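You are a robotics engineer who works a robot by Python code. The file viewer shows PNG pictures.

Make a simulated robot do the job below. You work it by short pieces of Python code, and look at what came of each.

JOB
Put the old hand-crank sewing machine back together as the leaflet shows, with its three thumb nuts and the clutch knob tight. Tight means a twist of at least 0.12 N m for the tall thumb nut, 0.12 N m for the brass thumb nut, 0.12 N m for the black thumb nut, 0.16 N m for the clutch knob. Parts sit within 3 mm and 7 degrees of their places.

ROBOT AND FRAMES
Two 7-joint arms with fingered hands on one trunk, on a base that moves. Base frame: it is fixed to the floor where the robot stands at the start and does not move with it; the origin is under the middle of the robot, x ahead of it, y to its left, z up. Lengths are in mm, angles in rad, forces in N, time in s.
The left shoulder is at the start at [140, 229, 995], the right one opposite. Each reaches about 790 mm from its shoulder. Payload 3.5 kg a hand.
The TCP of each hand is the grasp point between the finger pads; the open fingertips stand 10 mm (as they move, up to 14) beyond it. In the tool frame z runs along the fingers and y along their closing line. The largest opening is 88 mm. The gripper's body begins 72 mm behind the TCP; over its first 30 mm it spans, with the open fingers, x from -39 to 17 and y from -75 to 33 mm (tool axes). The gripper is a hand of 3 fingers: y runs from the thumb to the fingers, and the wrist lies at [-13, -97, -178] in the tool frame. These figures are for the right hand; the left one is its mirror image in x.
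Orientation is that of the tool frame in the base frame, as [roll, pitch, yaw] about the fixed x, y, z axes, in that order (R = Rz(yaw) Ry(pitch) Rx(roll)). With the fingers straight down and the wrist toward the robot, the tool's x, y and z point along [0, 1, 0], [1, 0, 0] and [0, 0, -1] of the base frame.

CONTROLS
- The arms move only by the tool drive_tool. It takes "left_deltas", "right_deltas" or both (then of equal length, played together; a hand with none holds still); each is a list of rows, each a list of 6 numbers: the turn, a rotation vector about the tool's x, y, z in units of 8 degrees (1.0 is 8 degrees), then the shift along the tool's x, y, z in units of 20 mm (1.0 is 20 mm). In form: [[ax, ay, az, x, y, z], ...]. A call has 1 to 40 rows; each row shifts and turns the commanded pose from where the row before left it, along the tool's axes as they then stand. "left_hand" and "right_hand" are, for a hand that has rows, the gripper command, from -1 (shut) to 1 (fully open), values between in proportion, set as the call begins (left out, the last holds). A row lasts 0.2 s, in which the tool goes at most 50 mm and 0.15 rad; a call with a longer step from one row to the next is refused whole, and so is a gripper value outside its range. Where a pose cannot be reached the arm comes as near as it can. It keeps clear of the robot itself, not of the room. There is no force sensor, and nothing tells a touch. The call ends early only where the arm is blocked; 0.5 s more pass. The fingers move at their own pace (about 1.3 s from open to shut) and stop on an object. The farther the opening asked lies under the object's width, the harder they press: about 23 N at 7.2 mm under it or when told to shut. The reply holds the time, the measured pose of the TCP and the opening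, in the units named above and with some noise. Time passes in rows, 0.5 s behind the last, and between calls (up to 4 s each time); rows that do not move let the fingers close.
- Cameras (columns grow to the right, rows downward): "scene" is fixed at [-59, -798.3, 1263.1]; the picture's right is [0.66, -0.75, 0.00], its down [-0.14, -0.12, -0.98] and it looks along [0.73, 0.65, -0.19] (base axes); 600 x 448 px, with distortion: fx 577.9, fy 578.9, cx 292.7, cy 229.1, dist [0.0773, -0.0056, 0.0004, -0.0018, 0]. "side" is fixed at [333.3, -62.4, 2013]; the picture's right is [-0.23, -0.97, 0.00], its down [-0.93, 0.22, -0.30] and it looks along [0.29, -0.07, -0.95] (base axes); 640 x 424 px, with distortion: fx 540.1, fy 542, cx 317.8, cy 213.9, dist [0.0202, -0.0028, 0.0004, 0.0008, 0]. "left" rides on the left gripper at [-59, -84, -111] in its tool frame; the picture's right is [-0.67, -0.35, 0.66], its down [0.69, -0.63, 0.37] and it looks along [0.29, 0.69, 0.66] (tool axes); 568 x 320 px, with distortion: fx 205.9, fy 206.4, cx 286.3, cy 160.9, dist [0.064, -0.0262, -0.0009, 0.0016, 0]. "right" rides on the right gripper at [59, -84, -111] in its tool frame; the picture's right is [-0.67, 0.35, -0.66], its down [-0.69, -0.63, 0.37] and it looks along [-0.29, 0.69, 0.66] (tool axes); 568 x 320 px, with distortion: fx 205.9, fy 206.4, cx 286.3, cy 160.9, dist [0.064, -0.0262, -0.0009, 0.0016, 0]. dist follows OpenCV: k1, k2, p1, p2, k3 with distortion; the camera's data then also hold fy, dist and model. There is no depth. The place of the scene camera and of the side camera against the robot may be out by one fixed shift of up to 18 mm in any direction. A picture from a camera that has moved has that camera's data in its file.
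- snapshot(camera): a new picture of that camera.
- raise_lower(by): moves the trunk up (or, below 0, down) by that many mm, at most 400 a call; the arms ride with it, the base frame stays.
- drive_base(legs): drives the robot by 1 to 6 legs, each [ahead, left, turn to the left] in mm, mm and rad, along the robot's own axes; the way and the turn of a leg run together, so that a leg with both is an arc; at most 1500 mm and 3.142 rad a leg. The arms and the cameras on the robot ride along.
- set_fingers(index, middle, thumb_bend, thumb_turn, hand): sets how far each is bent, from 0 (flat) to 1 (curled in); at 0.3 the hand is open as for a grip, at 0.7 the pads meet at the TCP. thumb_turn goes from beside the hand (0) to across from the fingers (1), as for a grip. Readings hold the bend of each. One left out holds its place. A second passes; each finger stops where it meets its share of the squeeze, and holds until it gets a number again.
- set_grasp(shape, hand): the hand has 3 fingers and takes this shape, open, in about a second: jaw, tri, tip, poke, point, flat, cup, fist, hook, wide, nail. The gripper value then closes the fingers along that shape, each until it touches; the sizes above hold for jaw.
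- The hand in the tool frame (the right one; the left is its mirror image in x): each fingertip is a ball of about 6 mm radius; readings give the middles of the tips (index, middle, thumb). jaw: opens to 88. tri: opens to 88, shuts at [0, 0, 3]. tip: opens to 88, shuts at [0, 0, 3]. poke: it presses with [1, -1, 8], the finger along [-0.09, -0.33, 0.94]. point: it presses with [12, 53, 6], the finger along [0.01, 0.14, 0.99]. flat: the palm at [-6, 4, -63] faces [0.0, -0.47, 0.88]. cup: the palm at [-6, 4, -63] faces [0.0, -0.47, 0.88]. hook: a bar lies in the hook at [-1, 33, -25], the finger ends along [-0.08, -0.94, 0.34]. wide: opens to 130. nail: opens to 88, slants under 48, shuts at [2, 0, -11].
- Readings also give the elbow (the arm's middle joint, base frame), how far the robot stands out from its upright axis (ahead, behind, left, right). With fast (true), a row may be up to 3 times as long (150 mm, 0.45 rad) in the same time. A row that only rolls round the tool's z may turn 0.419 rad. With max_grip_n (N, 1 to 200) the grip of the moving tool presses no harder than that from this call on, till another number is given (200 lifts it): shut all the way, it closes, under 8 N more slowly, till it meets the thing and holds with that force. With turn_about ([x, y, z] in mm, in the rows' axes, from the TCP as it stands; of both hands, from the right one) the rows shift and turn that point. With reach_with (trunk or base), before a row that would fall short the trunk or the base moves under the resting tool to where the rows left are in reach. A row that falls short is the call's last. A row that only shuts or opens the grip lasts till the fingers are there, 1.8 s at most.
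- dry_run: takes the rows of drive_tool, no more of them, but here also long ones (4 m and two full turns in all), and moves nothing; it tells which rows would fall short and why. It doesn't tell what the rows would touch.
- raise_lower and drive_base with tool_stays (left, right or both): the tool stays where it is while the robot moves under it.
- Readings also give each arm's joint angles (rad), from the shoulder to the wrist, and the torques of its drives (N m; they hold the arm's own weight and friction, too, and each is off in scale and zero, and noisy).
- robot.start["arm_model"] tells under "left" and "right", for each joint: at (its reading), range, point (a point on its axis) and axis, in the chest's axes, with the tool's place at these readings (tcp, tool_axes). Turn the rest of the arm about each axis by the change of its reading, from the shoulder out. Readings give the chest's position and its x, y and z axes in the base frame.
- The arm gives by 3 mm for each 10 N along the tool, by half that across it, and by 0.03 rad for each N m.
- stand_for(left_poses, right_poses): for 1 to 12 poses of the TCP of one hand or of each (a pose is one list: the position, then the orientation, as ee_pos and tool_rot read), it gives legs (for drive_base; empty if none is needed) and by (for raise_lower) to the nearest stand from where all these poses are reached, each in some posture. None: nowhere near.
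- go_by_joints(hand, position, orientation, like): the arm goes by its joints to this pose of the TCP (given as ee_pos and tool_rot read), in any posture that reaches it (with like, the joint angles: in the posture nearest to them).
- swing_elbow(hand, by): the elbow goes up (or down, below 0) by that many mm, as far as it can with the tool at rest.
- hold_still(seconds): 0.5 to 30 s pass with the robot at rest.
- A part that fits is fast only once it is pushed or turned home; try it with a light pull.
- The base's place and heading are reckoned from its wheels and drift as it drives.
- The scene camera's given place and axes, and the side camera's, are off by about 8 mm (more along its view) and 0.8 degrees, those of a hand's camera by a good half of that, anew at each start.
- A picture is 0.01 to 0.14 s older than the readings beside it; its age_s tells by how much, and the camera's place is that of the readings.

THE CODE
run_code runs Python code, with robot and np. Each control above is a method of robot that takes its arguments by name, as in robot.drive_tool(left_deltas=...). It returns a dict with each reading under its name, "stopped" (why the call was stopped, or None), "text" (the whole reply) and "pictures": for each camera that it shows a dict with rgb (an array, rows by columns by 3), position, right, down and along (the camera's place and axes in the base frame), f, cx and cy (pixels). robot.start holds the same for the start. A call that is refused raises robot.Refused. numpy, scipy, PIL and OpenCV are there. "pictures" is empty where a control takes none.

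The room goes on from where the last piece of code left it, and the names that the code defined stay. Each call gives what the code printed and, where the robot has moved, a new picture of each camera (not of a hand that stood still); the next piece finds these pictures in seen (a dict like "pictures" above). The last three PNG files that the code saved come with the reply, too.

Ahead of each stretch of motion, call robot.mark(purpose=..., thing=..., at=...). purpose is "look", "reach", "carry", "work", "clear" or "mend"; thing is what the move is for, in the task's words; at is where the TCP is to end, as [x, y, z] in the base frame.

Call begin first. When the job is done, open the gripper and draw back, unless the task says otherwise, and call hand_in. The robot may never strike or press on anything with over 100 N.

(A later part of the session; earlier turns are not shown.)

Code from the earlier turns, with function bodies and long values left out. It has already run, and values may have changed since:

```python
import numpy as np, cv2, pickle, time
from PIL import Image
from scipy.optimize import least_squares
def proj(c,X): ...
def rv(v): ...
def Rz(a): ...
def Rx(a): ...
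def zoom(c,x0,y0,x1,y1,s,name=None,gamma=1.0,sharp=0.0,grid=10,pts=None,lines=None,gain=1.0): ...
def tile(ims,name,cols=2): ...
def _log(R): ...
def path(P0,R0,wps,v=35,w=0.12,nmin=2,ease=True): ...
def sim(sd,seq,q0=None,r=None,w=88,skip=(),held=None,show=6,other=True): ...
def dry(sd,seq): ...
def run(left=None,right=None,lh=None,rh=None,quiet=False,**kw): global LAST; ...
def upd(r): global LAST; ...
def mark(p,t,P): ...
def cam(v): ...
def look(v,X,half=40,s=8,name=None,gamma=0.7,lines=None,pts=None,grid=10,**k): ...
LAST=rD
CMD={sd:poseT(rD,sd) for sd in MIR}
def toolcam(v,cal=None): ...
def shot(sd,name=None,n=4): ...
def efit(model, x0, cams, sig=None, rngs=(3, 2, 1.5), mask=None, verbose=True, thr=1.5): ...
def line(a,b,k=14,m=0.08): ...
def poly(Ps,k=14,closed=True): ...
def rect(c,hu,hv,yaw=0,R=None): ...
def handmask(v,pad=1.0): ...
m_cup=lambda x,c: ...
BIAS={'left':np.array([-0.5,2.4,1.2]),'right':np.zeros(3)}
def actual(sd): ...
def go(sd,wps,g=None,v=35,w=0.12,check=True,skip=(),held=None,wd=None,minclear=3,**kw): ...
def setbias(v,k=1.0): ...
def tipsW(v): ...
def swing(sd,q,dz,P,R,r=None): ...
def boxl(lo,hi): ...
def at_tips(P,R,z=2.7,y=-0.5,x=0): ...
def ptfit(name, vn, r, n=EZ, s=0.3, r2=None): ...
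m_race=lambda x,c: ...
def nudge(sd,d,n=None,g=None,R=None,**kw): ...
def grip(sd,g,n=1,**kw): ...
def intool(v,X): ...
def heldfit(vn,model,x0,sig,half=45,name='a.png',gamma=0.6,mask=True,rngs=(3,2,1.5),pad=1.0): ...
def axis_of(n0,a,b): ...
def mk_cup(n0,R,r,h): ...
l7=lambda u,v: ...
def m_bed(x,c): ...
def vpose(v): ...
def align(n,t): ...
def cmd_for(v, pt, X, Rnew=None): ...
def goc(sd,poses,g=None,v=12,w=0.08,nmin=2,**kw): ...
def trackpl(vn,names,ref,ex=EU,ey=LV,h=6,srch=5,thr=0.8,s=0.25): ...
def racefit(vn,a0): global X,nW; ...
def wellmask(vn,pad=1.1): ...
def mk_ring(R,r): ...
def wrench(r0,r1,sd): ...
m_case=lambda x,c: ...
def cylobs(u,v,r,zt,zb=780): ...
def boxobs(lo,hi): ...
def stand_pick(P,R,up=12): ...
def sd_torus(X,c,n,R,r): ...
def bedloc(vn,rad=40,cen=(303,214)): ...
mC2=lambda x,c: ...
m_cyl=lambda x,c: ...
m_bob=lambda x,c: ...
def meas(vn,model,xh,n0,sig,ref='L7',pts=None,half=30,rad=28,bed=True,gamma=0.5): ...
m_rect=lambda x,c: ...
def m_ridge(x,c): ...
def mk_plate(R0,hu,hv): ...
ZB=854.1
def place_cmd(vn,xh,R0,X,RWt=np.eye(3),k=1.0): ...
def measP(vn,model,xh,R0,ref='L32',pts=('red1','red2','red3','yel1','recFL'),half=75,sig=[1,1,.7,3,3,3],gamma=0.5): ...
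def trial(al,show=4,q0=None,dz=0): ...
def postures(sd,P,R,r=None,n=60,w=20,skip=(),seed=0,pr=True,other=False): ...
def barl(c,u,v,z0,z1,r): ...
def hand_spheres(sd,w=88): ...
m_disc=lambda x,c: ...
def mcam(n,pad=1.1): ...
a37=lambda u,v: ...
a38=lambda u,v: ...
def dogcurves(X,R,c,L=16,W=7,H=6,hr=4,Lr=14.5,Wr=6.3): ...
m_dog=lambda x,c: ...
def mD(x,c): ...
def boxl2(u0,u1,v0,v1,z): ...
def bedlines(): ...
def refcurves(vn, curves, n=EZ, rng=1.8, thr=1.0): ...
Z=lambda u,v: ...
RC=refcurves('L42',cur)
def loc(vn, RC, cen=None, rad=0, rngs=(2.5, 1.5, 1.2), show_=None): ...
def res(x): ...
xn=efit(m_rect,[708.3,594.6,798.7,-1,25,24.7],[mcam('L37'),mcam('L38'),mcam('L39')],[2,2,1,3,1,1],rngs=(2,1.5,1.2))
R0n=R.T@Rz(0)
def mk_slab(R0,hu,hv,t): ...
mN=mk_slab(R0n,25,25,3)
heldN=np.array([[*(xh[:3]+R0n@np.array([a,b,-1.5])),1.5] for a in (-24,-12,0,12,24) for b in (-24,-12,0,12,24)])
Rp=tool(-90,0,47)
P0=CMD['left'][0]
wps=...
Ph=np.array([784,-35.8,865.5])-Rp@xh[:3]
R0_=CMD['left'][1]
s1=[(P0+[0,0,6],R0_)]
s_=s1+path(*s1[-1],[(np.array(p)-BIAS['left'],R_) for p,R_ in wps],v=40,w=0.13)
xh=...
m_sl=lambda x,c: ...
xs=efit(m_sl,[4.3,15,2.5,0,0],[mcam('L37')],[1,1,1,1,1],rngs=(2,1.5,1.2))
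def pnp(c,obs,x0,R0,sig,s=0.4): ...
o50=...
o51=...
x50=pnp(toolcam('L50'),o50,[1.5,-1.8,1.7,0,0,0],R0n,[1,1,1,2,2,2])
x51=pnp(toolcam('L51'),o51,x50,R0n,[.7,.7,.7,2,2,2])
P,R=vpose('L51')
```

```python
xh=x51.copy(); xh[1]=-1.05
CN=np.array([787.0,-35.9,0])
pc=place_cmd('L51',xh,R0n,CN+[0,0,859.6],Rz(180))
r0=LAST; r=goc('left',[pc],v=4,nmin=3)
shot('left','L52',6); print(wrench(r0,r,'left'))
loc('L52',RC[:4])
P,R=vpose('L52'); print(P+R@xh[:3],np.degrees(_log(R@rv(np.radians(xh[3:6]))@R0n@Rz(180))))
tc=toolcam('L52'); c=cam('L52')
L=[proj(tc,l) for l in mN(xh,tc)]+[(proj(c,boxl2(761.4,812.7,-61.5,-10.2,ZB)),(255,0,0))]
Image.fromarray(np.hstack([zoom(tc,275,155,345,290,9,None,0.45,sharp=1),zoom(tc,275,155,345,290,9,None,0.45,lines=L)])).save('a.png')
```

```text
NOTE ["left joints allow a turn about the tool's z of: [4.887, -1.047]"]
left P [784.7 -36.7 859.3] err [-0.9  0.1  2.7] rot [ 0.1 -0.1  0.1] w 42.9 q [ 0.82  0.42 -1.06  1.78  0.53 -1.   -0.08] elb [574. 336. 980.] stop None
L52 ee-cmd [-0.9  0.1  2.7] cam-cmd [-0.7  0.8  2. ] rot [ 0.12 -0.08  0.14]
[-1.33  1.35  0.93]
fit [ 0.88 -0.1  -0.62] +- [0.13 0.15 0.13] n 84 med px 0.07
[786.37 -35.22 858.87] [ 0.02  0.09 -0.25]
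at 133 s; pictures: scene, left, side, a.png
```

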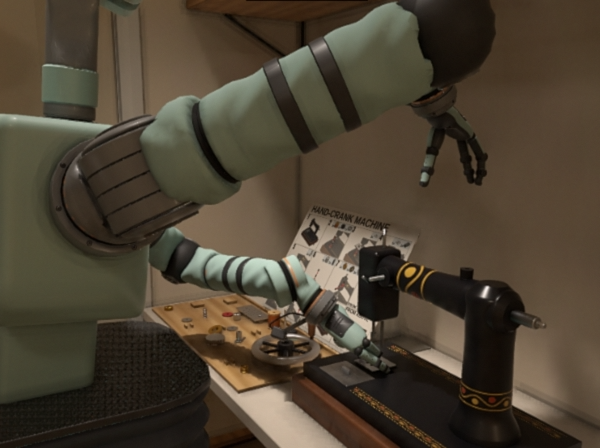

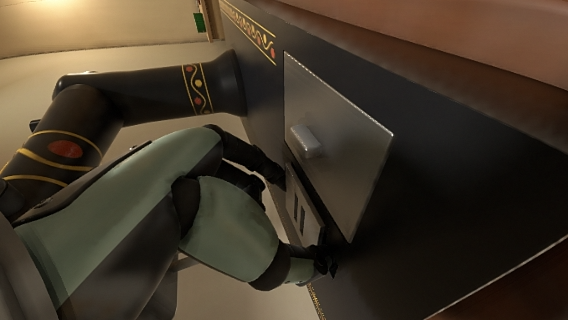

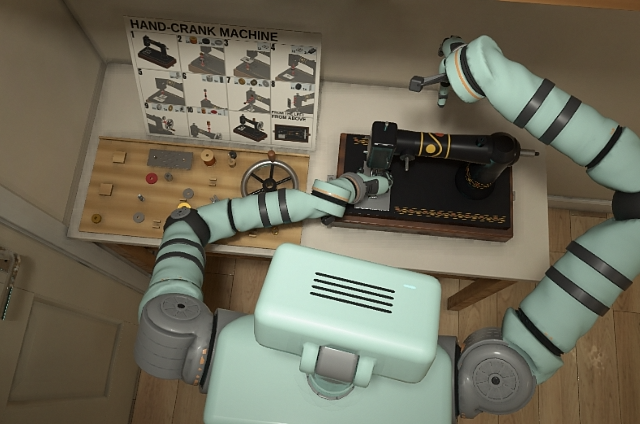

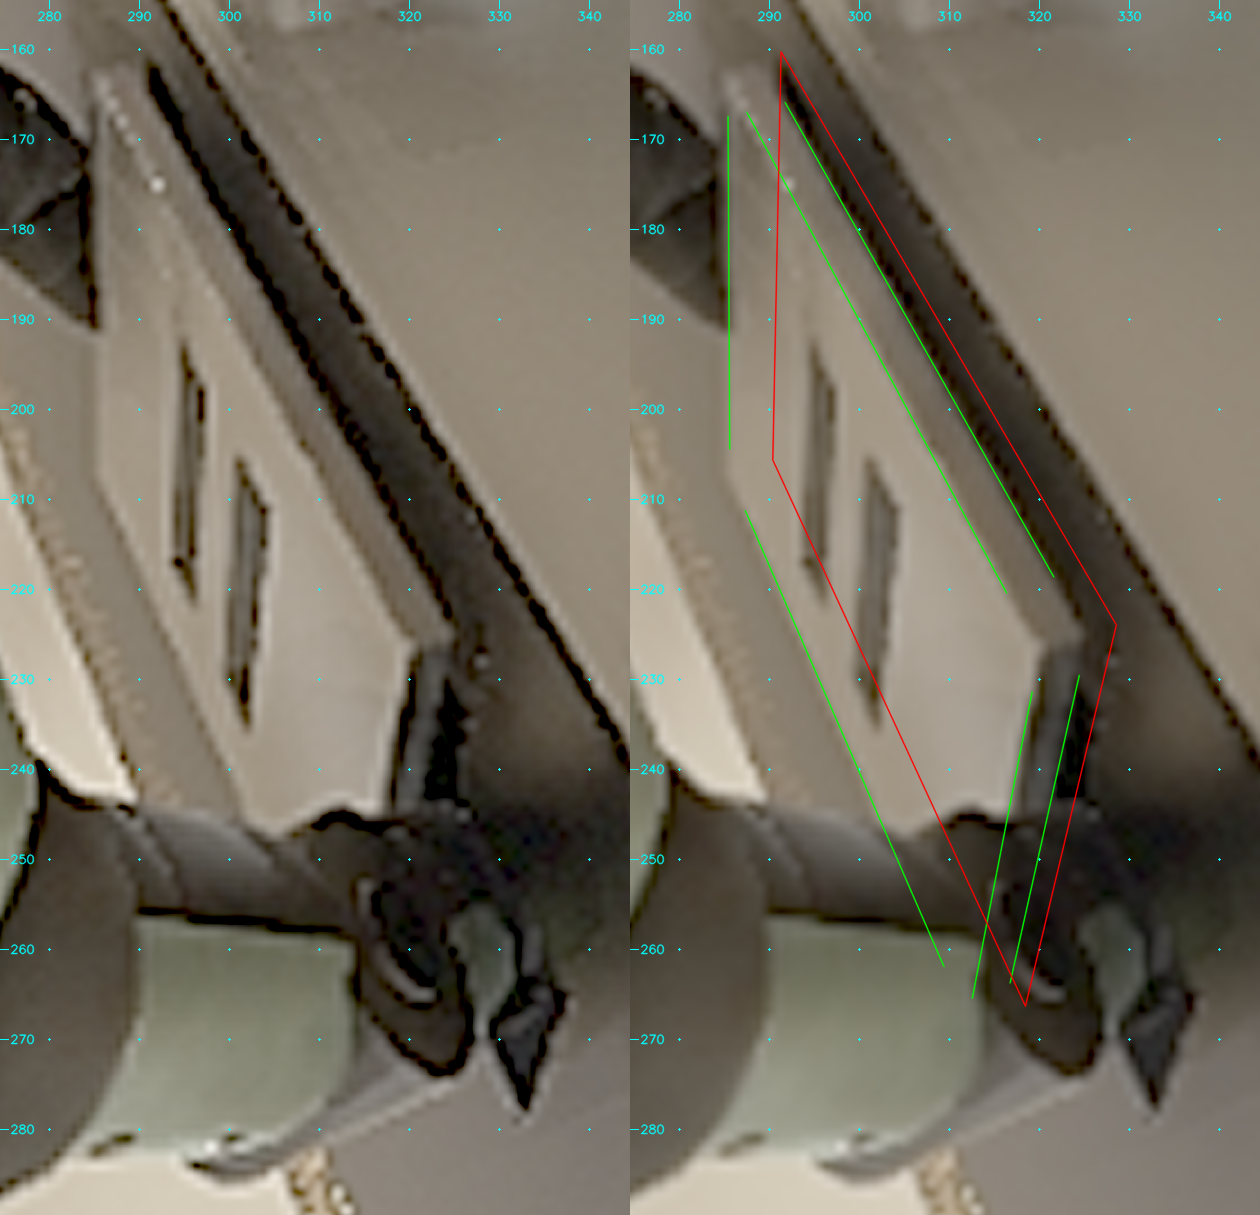

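```python
P0,R0_=CMD['left']; r0=LAST
r=run(left=[(P0+[0.8,-0.7,-0.3],R0_),(P0+[0.8,-0.7,-2.5],R0_),(P0+[0.8,-0.7,-5.0],R0_)])
shot('left','L53',6); print(wrench(r0,r,'left'))
loc('L53',RC[:4])
P,R=vpose('L53'); print(P+R@xh[:3],np.degrees(_log(R@rv(np.radians(xh[3:6]))@R0n@Rz(180))))
tc=toolcam('L53'); c=cam('L53')
L=[proj(tc,l) for l in mN(xh,tc)]+[(proj(c,boxl2(761.4,812.7,-61.5,-10.2,ZB)),(255,0,0))]
Image.fromarray(np.hstack([zoom(tc,275,155,345,290,9,None,0.45,sharp=1),zoom(tc,275,155,345,290,9,None,0.45,lines=L)])).save('a.png')
```

```text
NOTE ["left joints allow a turn about the tool's z of: [4.887, -1.047]"]
left P [783.7 -36.9 855.5] err [-2.7  0.6  3.9] rot [ 0.1 -0.1  0.1] w 31.4 q [ 0.82  0.41 -1.07  1.77  0.52 -0.98 -0.08] elb [575. 332. 980.] stop None
L53 ee-cmd [-2.7  0.6  3.9] cam-cmd [-2.2  1.2  4.2] rot [ 0.15 -0.12  0.12]
[-0.24  1.1   4.05]
fit [ 0.47 -0.31 -0.13] +- [0.14 0.17 0.13] n 82 med px 0.08
[785.91 -35.26 855.11] [ 0.05  0.05 -0.27]
at 134 s; pictures: scene, left, side, a.png
```

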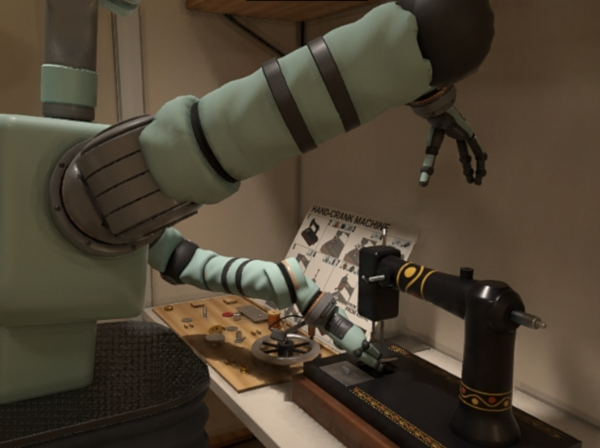

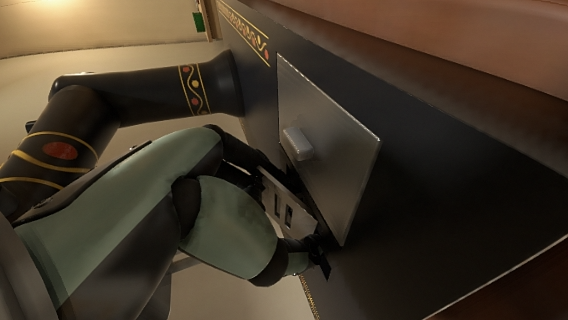

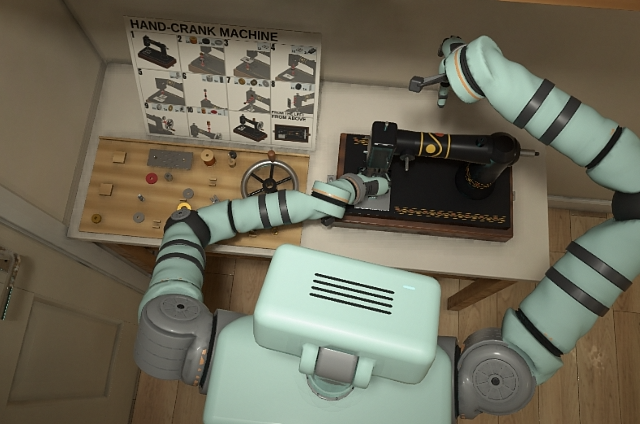

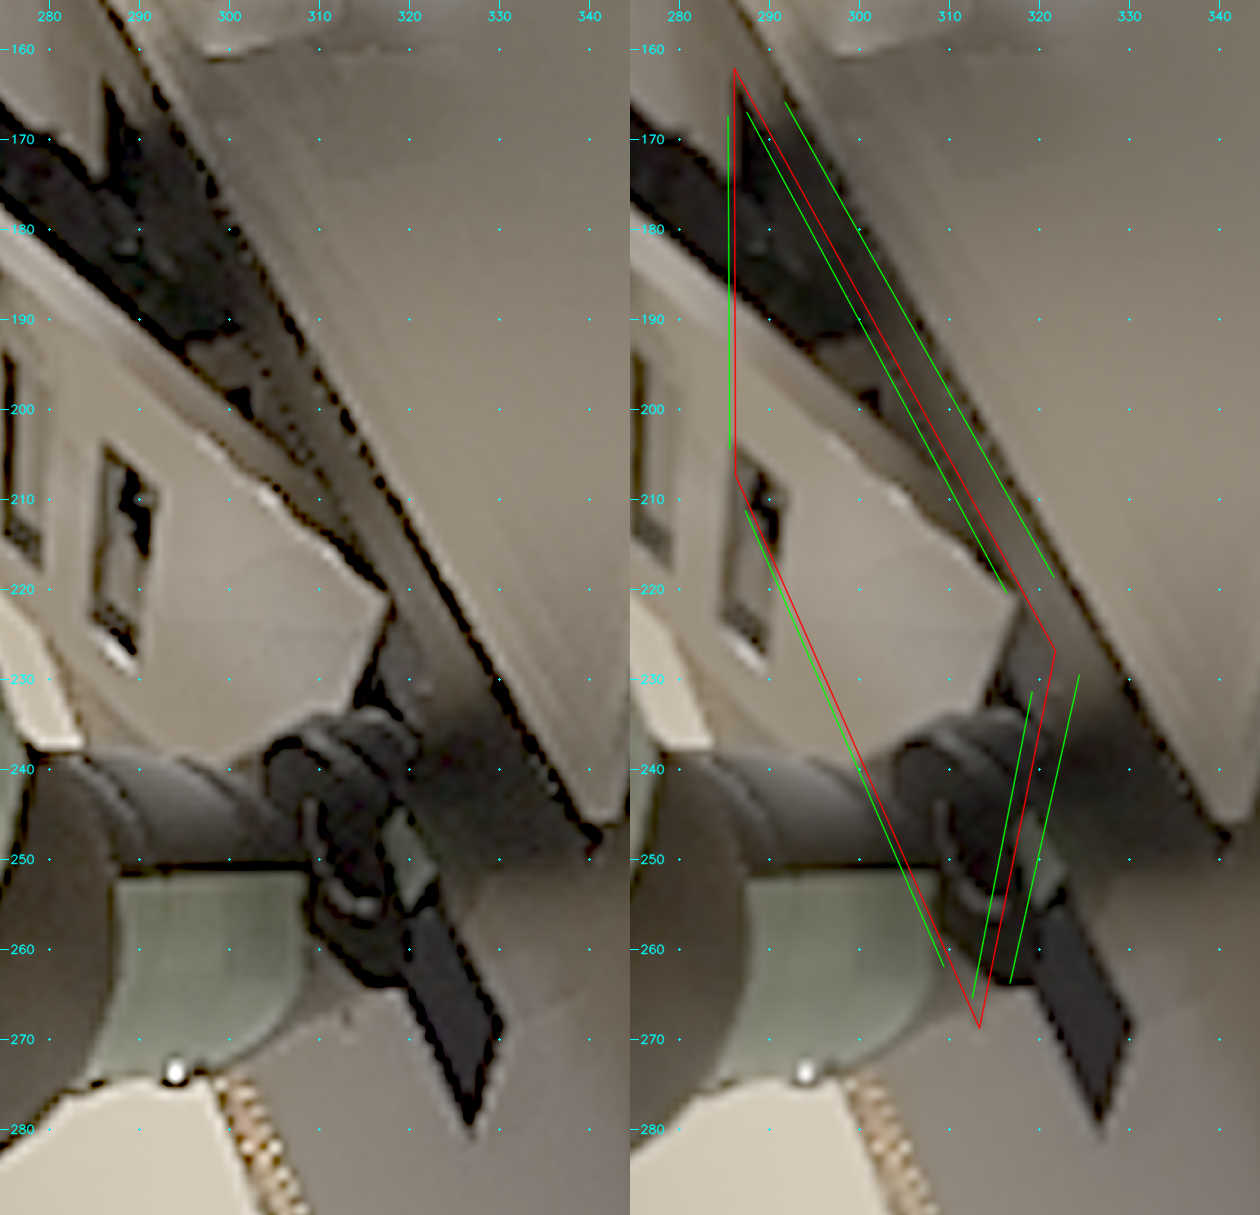

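```python
zoom(tc,230,130,350,290,9,'a.png',0.45,sharp=0.7)
print(LAST['left_fingertips'],LAST['left_bend'], tipsW('L53'))
cc=shot('scene','C3',10); look(cam('C3'),[787,-36,860],35,12,'b.png',0.5)
cs=shot('side','S3',10); look(cam('S3'),[787,-36,860],30,14,'c.png',0.5);
```

```text
[[-0.7, 15.0, 1.7], [7.2, -1.4, -49.9], [0.8, -23.4, 2.0]] [0.64, 1.0, 0.53, 1.0] [[784.08 -51.3  854.14]
 [752.9  -34.46 895.83]
 [785.68 -12.91 854.86]]
at 134 s; pictures: a.png, b.png, c.png
```

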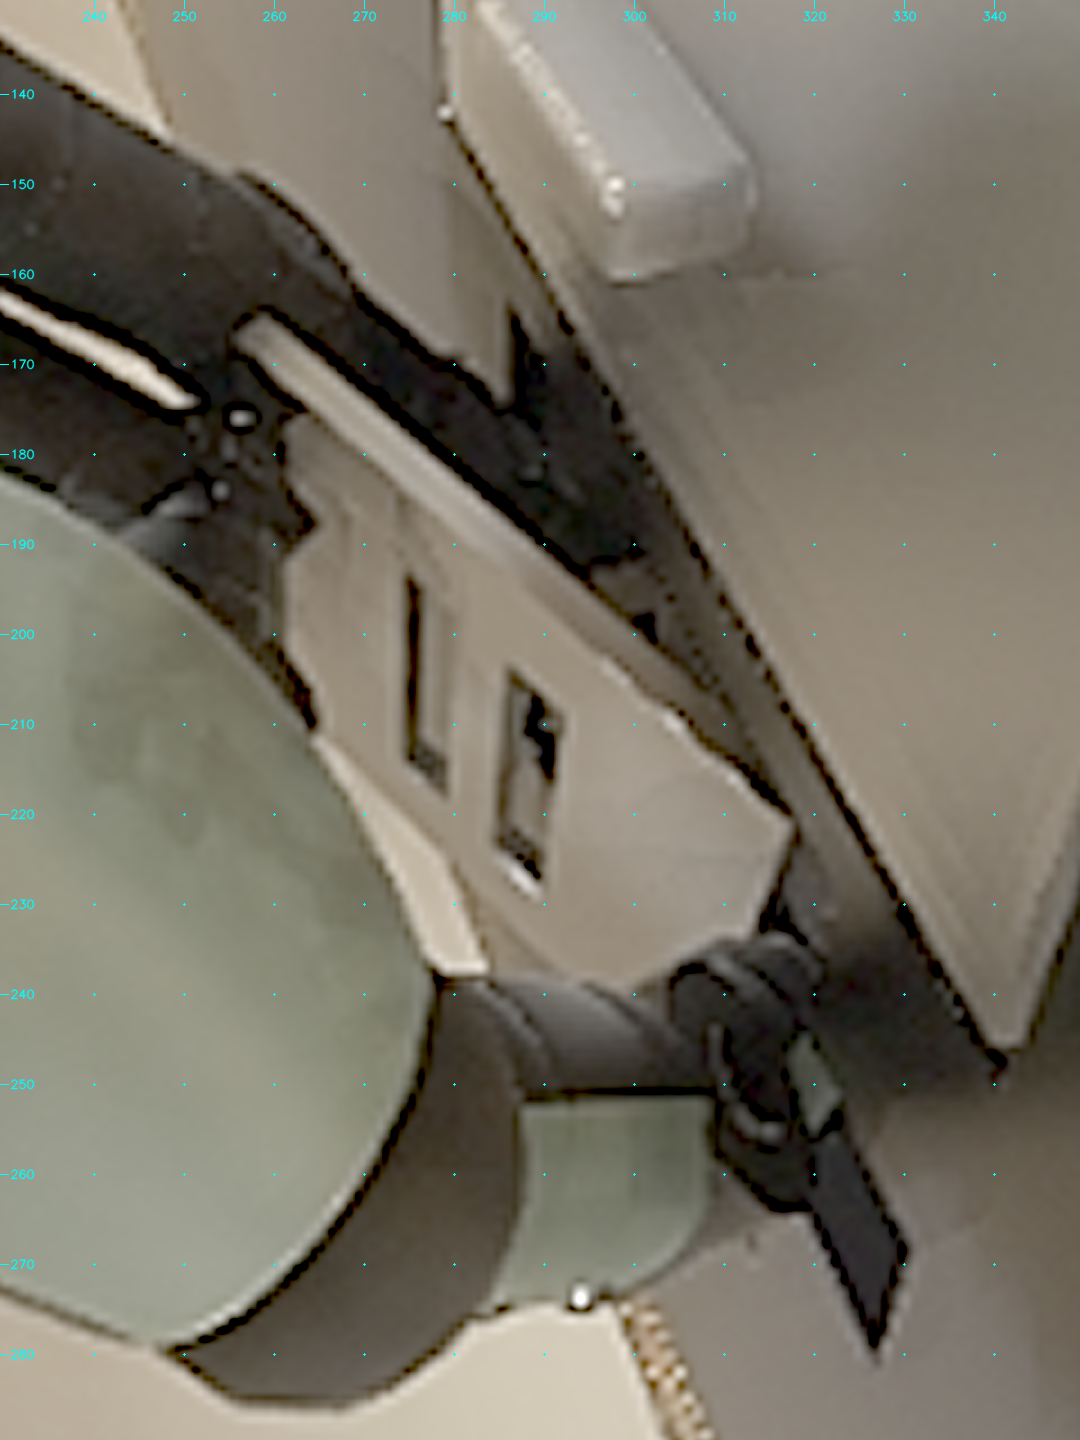

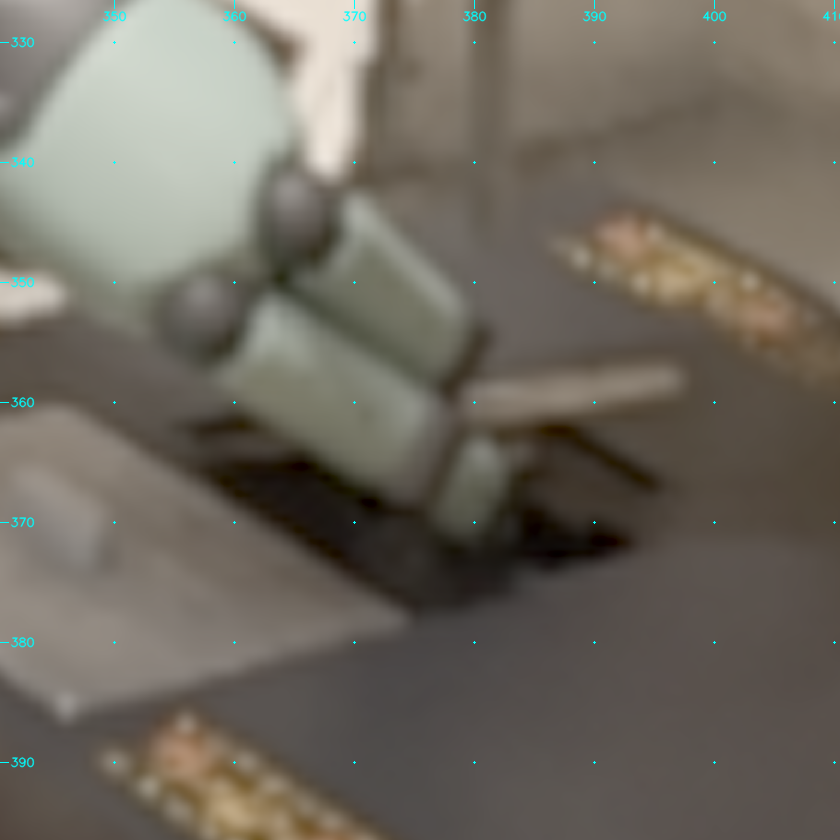

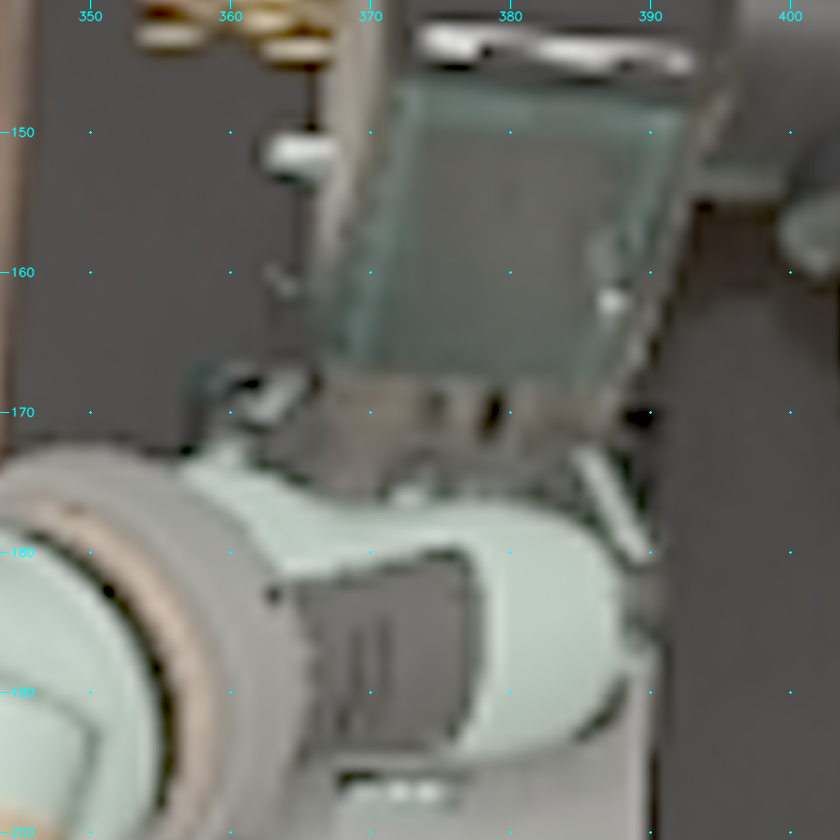

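```python
o53=[((25,-25,0),(318.0,221.0)),((25,25,0),(255.3,166.5)),((25,25,-3),(259.3,164.0)),((-14.6,2.38,0),(279.5,218.3)),((14.6,7.9,0),(274.3,192.5)),((-14.6,7.9,0),(274.0,213.8)),((-14.6,-7.9,0),(289.3,229.8)),((14.6,-7.9,0),(292.3,209.0)),((14.6,-2.38,0),(285.8,203.3)),((-14.6,-2.38,0),(284.5,224.8))]
x53=pnp(cam('L53'),o53,[786,-38,862,-25,0,0],Rz(180),[3,3,3,20,10,10])
RW=rv(np.radians(x53[3:]))@Rz(180)
for p in [(25,-25,-3),(-25,-25,-3),(25,25,-3),(-25,25,-3)]: print(p,x53[:3]+RW@np.array(p))
mW=mk_slab(Rz(180),25,25,3); c=cam('L53')
Image.fromarray(np.hstack([zoom(c,240,150,340,270,7,None,0.45,lines=[proj(c,l) for l in mW(x53,c)]),look(cam('C3'),[787,-36,860],35,12,None,0.5,mW(x53,cam('C3')))])).save('a.png')
```

```text
pnp [783.84 -39.7  864.89 -25.08   1.5   -7.31] +- [0.55 0.45 0.17 0.39 0.4  0.46] rms px 0.37
(25, -25, -3) [761.83 -15.29 851.52]
(-25, -25, -3) [811.42 -21.73 851.63]
(25, 25, -3) [755.96 -60.18 872.73]
(-25, 25, -3) [805.54 -66.63 872.84]
at 134 s; pictures: a.png
```

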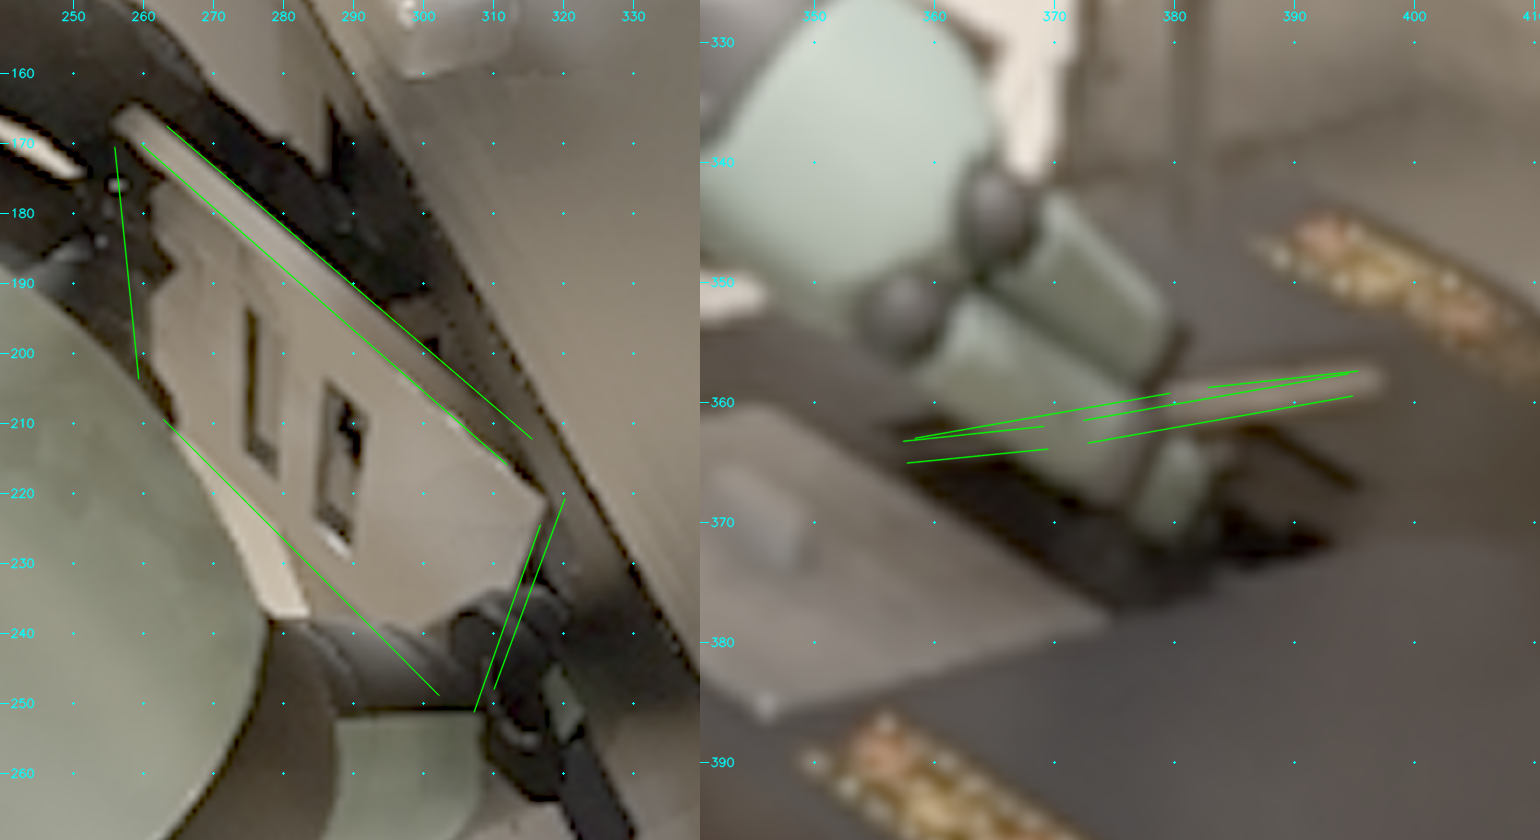

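```python
mark('mend','needle plate',[784,-34,856])
r=upd(robot.set_fingers(index=0.60,thumb_bend=0.49,hand='left'))
print(r['left_fingertips'],r['left_bend'],r['left_width'])
shot('left','L54',6); loc('L54',RC[:4]); print(tipsW('L54'))
c=cam('L54'); zoom(c,230,130,350,290,9,'a.png',0.45,sharp=0.7,lines=[(proj(c,boxl2(761.4,812.7,-61.5,-10.2,ZB)),(255,0,0))]);
```

```text
[[-1.0, 17.1, 0.3], [7.2, -1.4, -49.9], [2.0, -27.2, 1.6]] [0.63, 1.0, 0.5, 1.0] 29.0
L54 ee-cmd [-2.4  2.2  3.4] cam-cmd [-2.5  3.7  4.6] rot [-0.02 -0.05  0.1 ]
fit [-0.    0.23  0.33] +- [0.14 0.17 0.12] n 84 med px 0.08
[[783.3  -51.88 854.46]
 [753.4  -32.83 895.36]
 [786.73  -7.61 855.39]]
at 135 s; pictures: scene, side, a.png
```

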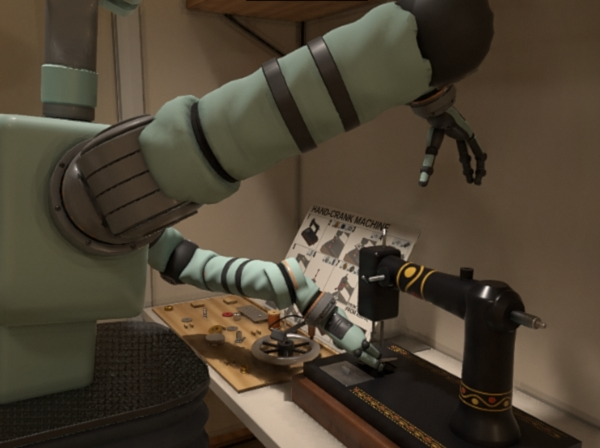

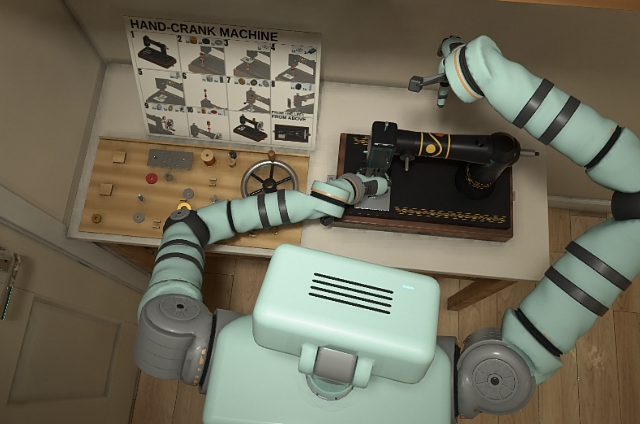

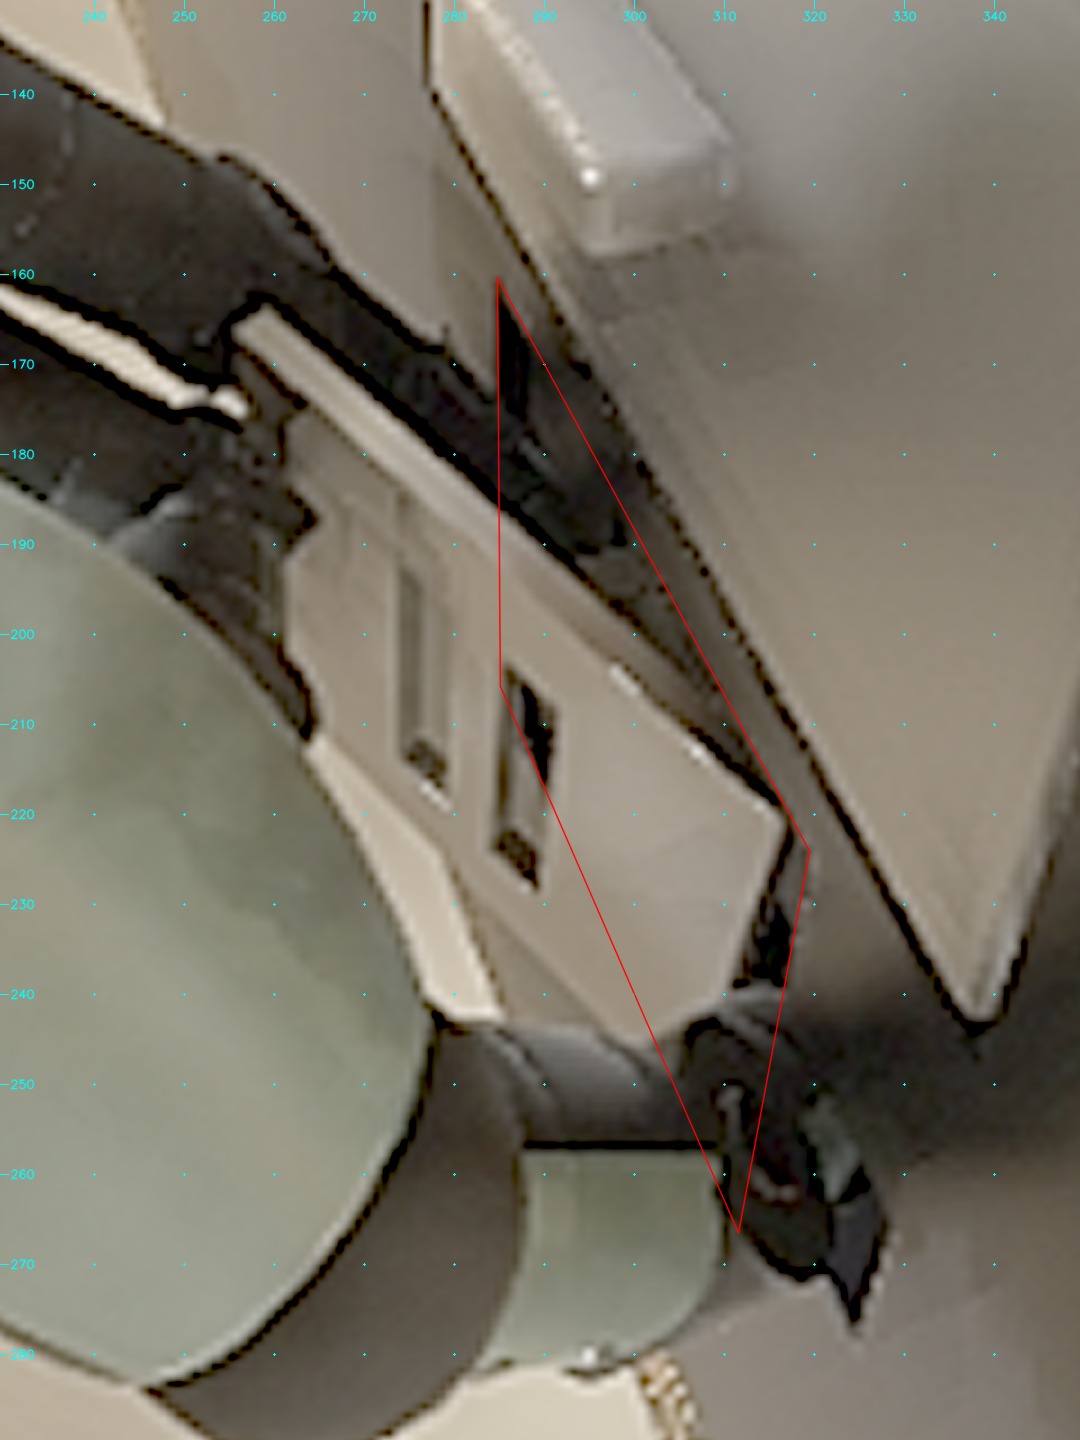

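```python
def plateobs(vn,x0):
    c=cam(vn); c['mask']=handmask(vn,1.0)
    def m(x,c):
        R=rv(np.radians(x[3:6]))@Rz(180); P=lambda a,b,h=0:x[:3]+R@np.array([a,b,h])
        return [line(P(25,-25),P(25,25),20),line(P(25,-5,-3),P(25,25,-3),12),line(P(25,-25),P(5,-25),8),line(P(-25,-25),P(-25,25),16)]+sum([poly([P(-14.6,s*2.4),P(14.6,s*2.4),P(14.6,s*7.9),P(-14.6,s*7.9)],8) for s in (1,-1)],[])
    x=efit(m,x0,[c],[2,2,2,5,3,3],rngs=(2.5,1.5,1.2)); R=rv(np.radians(x[3:]))@Rz(180)
    print(np.array([x[:3]+R@np.array(p) for p in [(25,-25,-3),(-25,-25,-3),(25,25,-3),(-25,25,-3)]]).round(1).tolist())
    return x,[proj(c,l) for l in m(x,c)]
r=nudge('left',[0.5,1.5,2.5],2)
r=upd(robot.set_fingers(index=0.53,hand='left'))
print(r['left_fingertips'],r['left_bend'],r['left_width'])
shot('left','L55',6); loc('L55',RC[:4]); print(tipsW('L55'))
c=cam('L55'); zoom(c,230,130,350,290,9,'a.png',0.45,sharp=0.7,lines=[(proj(c,boxl2(761.4,812.7,-61.5,-10.2,ZB)),(255,0,0))]);
```

```text
NOTE ["left joints allow a turn about the tool's z of: [4.887, -1.047]"]
left P [785.4 -35.6 858.9] err [-1.5  0.4  4.8] rot [ 0.1 -0.   0.2] w 32.3 q [ 0.82  0.42 -1.06  1.77  0.52 -0.98 -0.08] elb [571. 337. 980.] stop None
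[[-0.5, 24.9, 2.4], [7.2, -1.4, -49.9], [1.9, -28.1, 2.4]] [0.53, 1.0, 0.5, 1.0] 38.0
L55 ee-cmd [-2.   0.3  4.9] cam-cmd [-2.9  1.2  2.6] rot [ 0.09 -0.04  0.05]
fit [0.1  1.4  0.91] +- [0.14 0.15 0.14] n 84 med px 0.09
[[785.47 -61.59 855.02]
 [753.83 -34.77 897.04]
 [787.68  -8.61 856.48]]
at 138 s; pictures: scene, left, side, a.png
```

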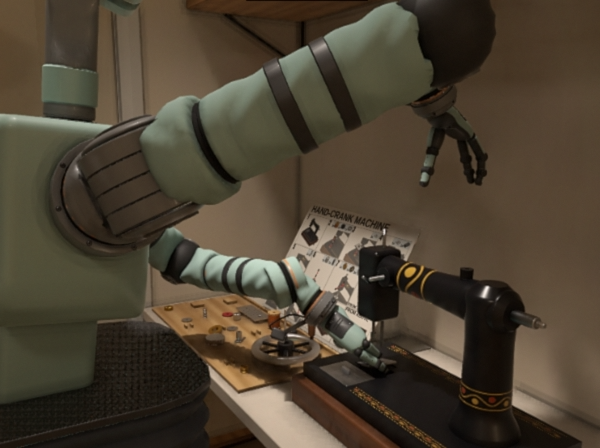

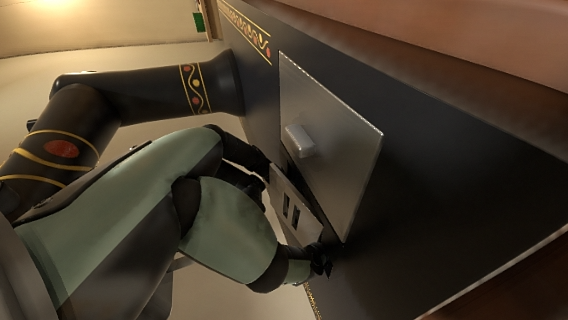

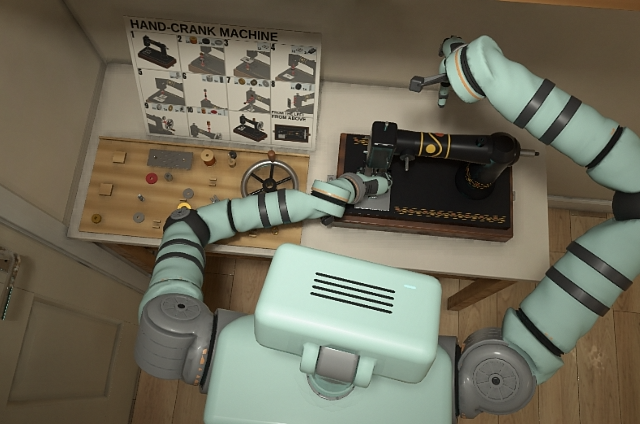

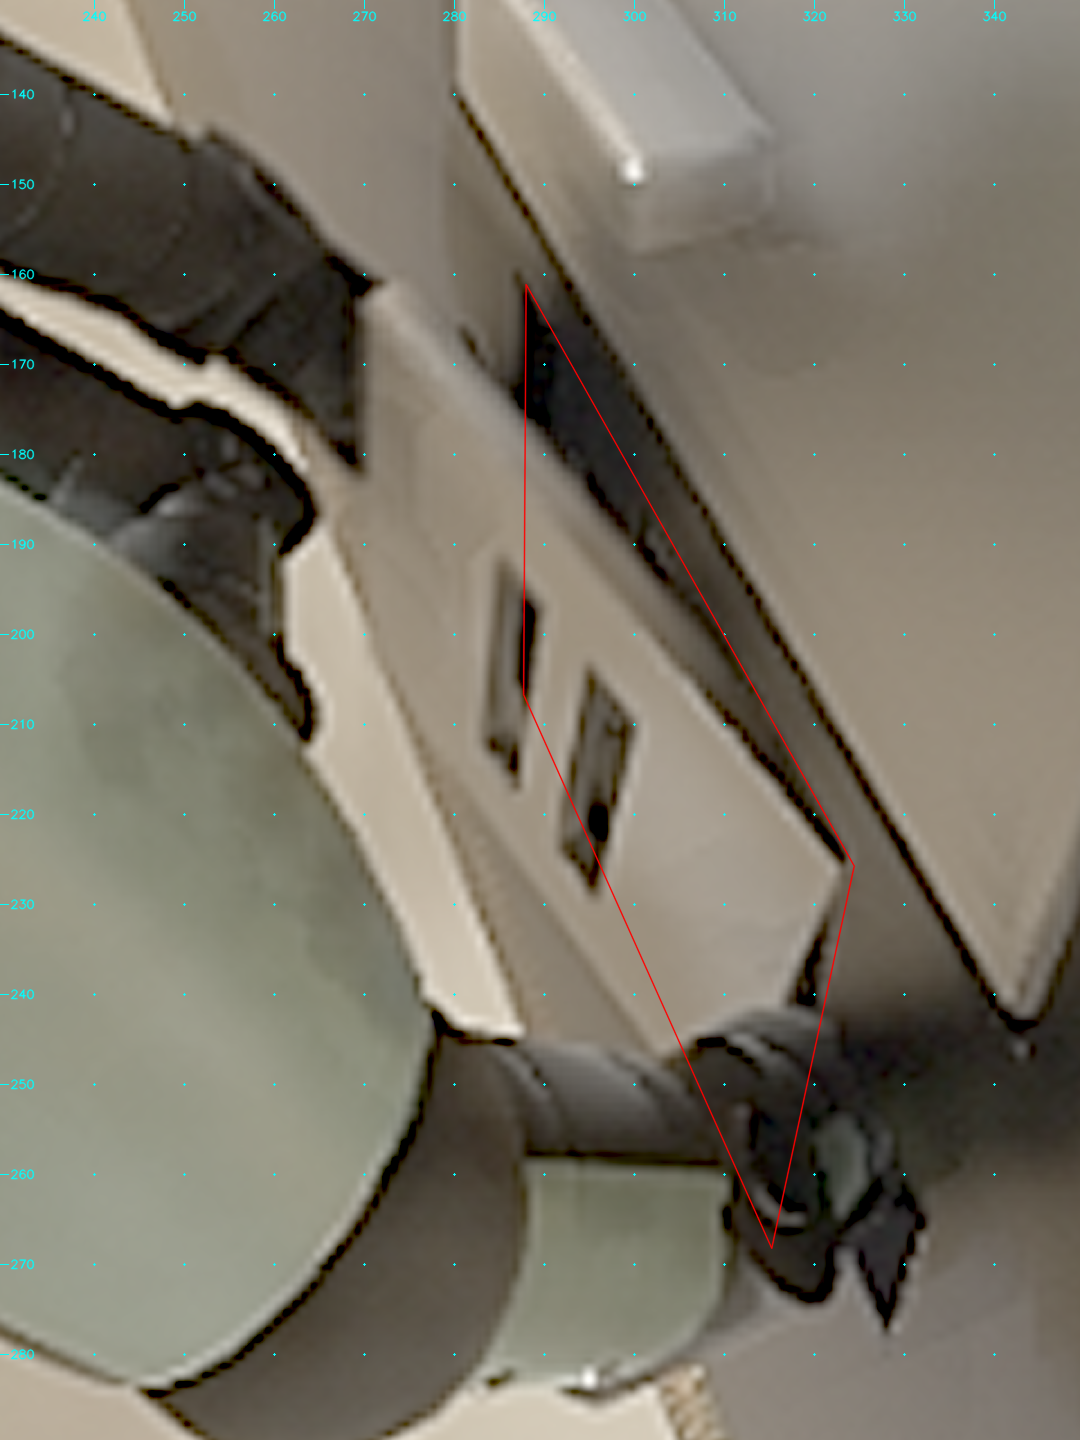

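```python
o55=[((25,-25,0),(323.6,225.6)),((25,25,0),(269.8,162.5)),((-14.6,2.38,0),(287.3,217.7)),((14.6,7.9,0),(284.8,191.0)),((14.6,2.38,0),(290.0,197.0)),((-14.6,7.9,0),(282.7,212.5)),((-14.6,-7.9,0),(295.7,229.5)),((14.6,-7.9,0),(300.3,209.5)),((14.6,-2.38,0),(294.7,202.8)),((-14.6,-2.38,0),(291.3,223.8))]
x55=pnp(cam('L55'),o55,[785,-38,861,-15,0,-5],Rz(180),[3,3,3,20,10,10])
x55,L=plateobs('L55',x55)
zoom(cam('L55'),240,150,340,270,9,'a.png',0.45,lines=L);
```

```text
pnp [784.65 -38.72 860.72 -15.91   0.68  -8.15] +- [0.65 0.45 0.2  0.41 0.35 0.35] rms px 0.19
fit [784.87 -38.94 860.66 -15.64   0.83  -8.24] +- [1.28 0.81 0.35 0.77 0.4  0.66] n 82 med px 0.07
[[763.5, -12.3, 850.9], [813.0, -19.5, 851.2], [756.5, -60.0, 864.4], [806.0, -67.1, 864.6]]
at 138 s; pictures: a.png
```

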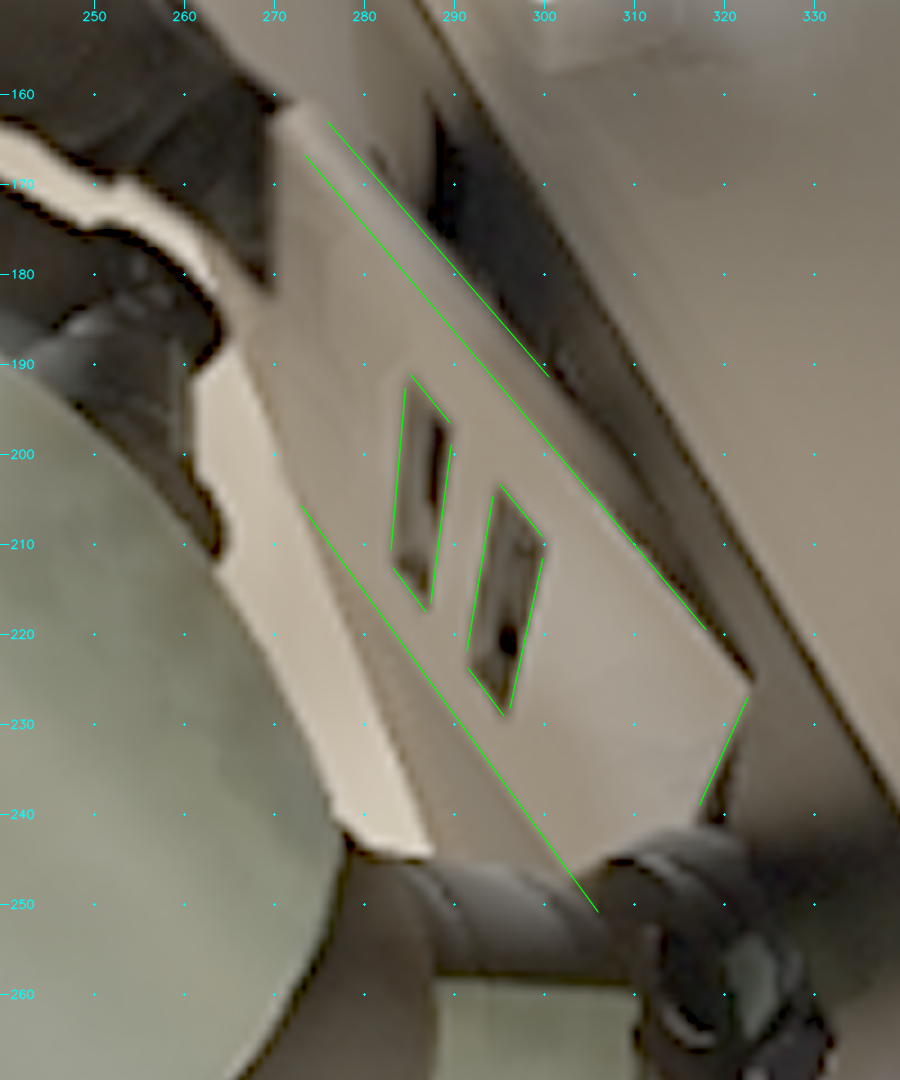

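```python
P0,R0_=CMD['left']; Pa,Ra=vpose('L55'); b=Pa-P0; O=np.array([762.3,-11,0])
seq=[(O+Rz(8.5*k)@(Pa-O)+np.array([0,1.3,1.5])*k-b,Rz(8.5*k)@R0_) for k in (0.25,0.5,0.75,1.0)]
sim('left',[(p+b,R_) for p,R_ in seq],w=42,skip=('bed',)); r0=LAST
r=run(left=seq)
shot('left','L56',6); print(wrench(r0,r,'left')); loc('L56',RC[:4]); print(tipsW('L56'))
c=cam('L56'); zoom(c,230,130,350,290,9,'a.png',0.45,sharp=0.7,lines=[(proj(c,boxl2(761.4,812.7,-61.5,-10.2,ZB)),(255,0,0))]);
```

```text
left 4 rows ikerr 0.2 q [ 0.76  0.34 -1.01  1.75  0.43 -1.12  0.04] elbow [561. 318. 964.] | fingers/bars 6@3, palm/head 7@3, palm/bars 14@3, upper/chest 15@0, tips/plinth 17@0, fingers/plinth 20@0
NOTE ["left joints allow a turn about the tool's z of: [4.887, -1.047]"]
left P [788.2 -30.1 860.4] err [-2.3  1.   4.8] rot [-0.  -0.1  0.1] w 34.8 q [ 0.76  0.34 -1.01  1.78  0.42 -1.14  0.05] elb [560. 322. 964.] stop None
L56 ee-cmd [-2.3  1.   4.8] cam-cmd [-3.2  2.3  3.8] rot [ 0.01 -0.17  0.09]
[-0.86 -0.26  2.07]
fit [0.54 1.04 0.69] +- [0.15 0.12 0.12] n 84 med px 0.14
[[792.47 -52.52 856.88]
 [756.58 -33.12 899.2 ]
 [786.27  -2.28 859.23]]
at 139 s; pictures: scene, left, side, a.png
```

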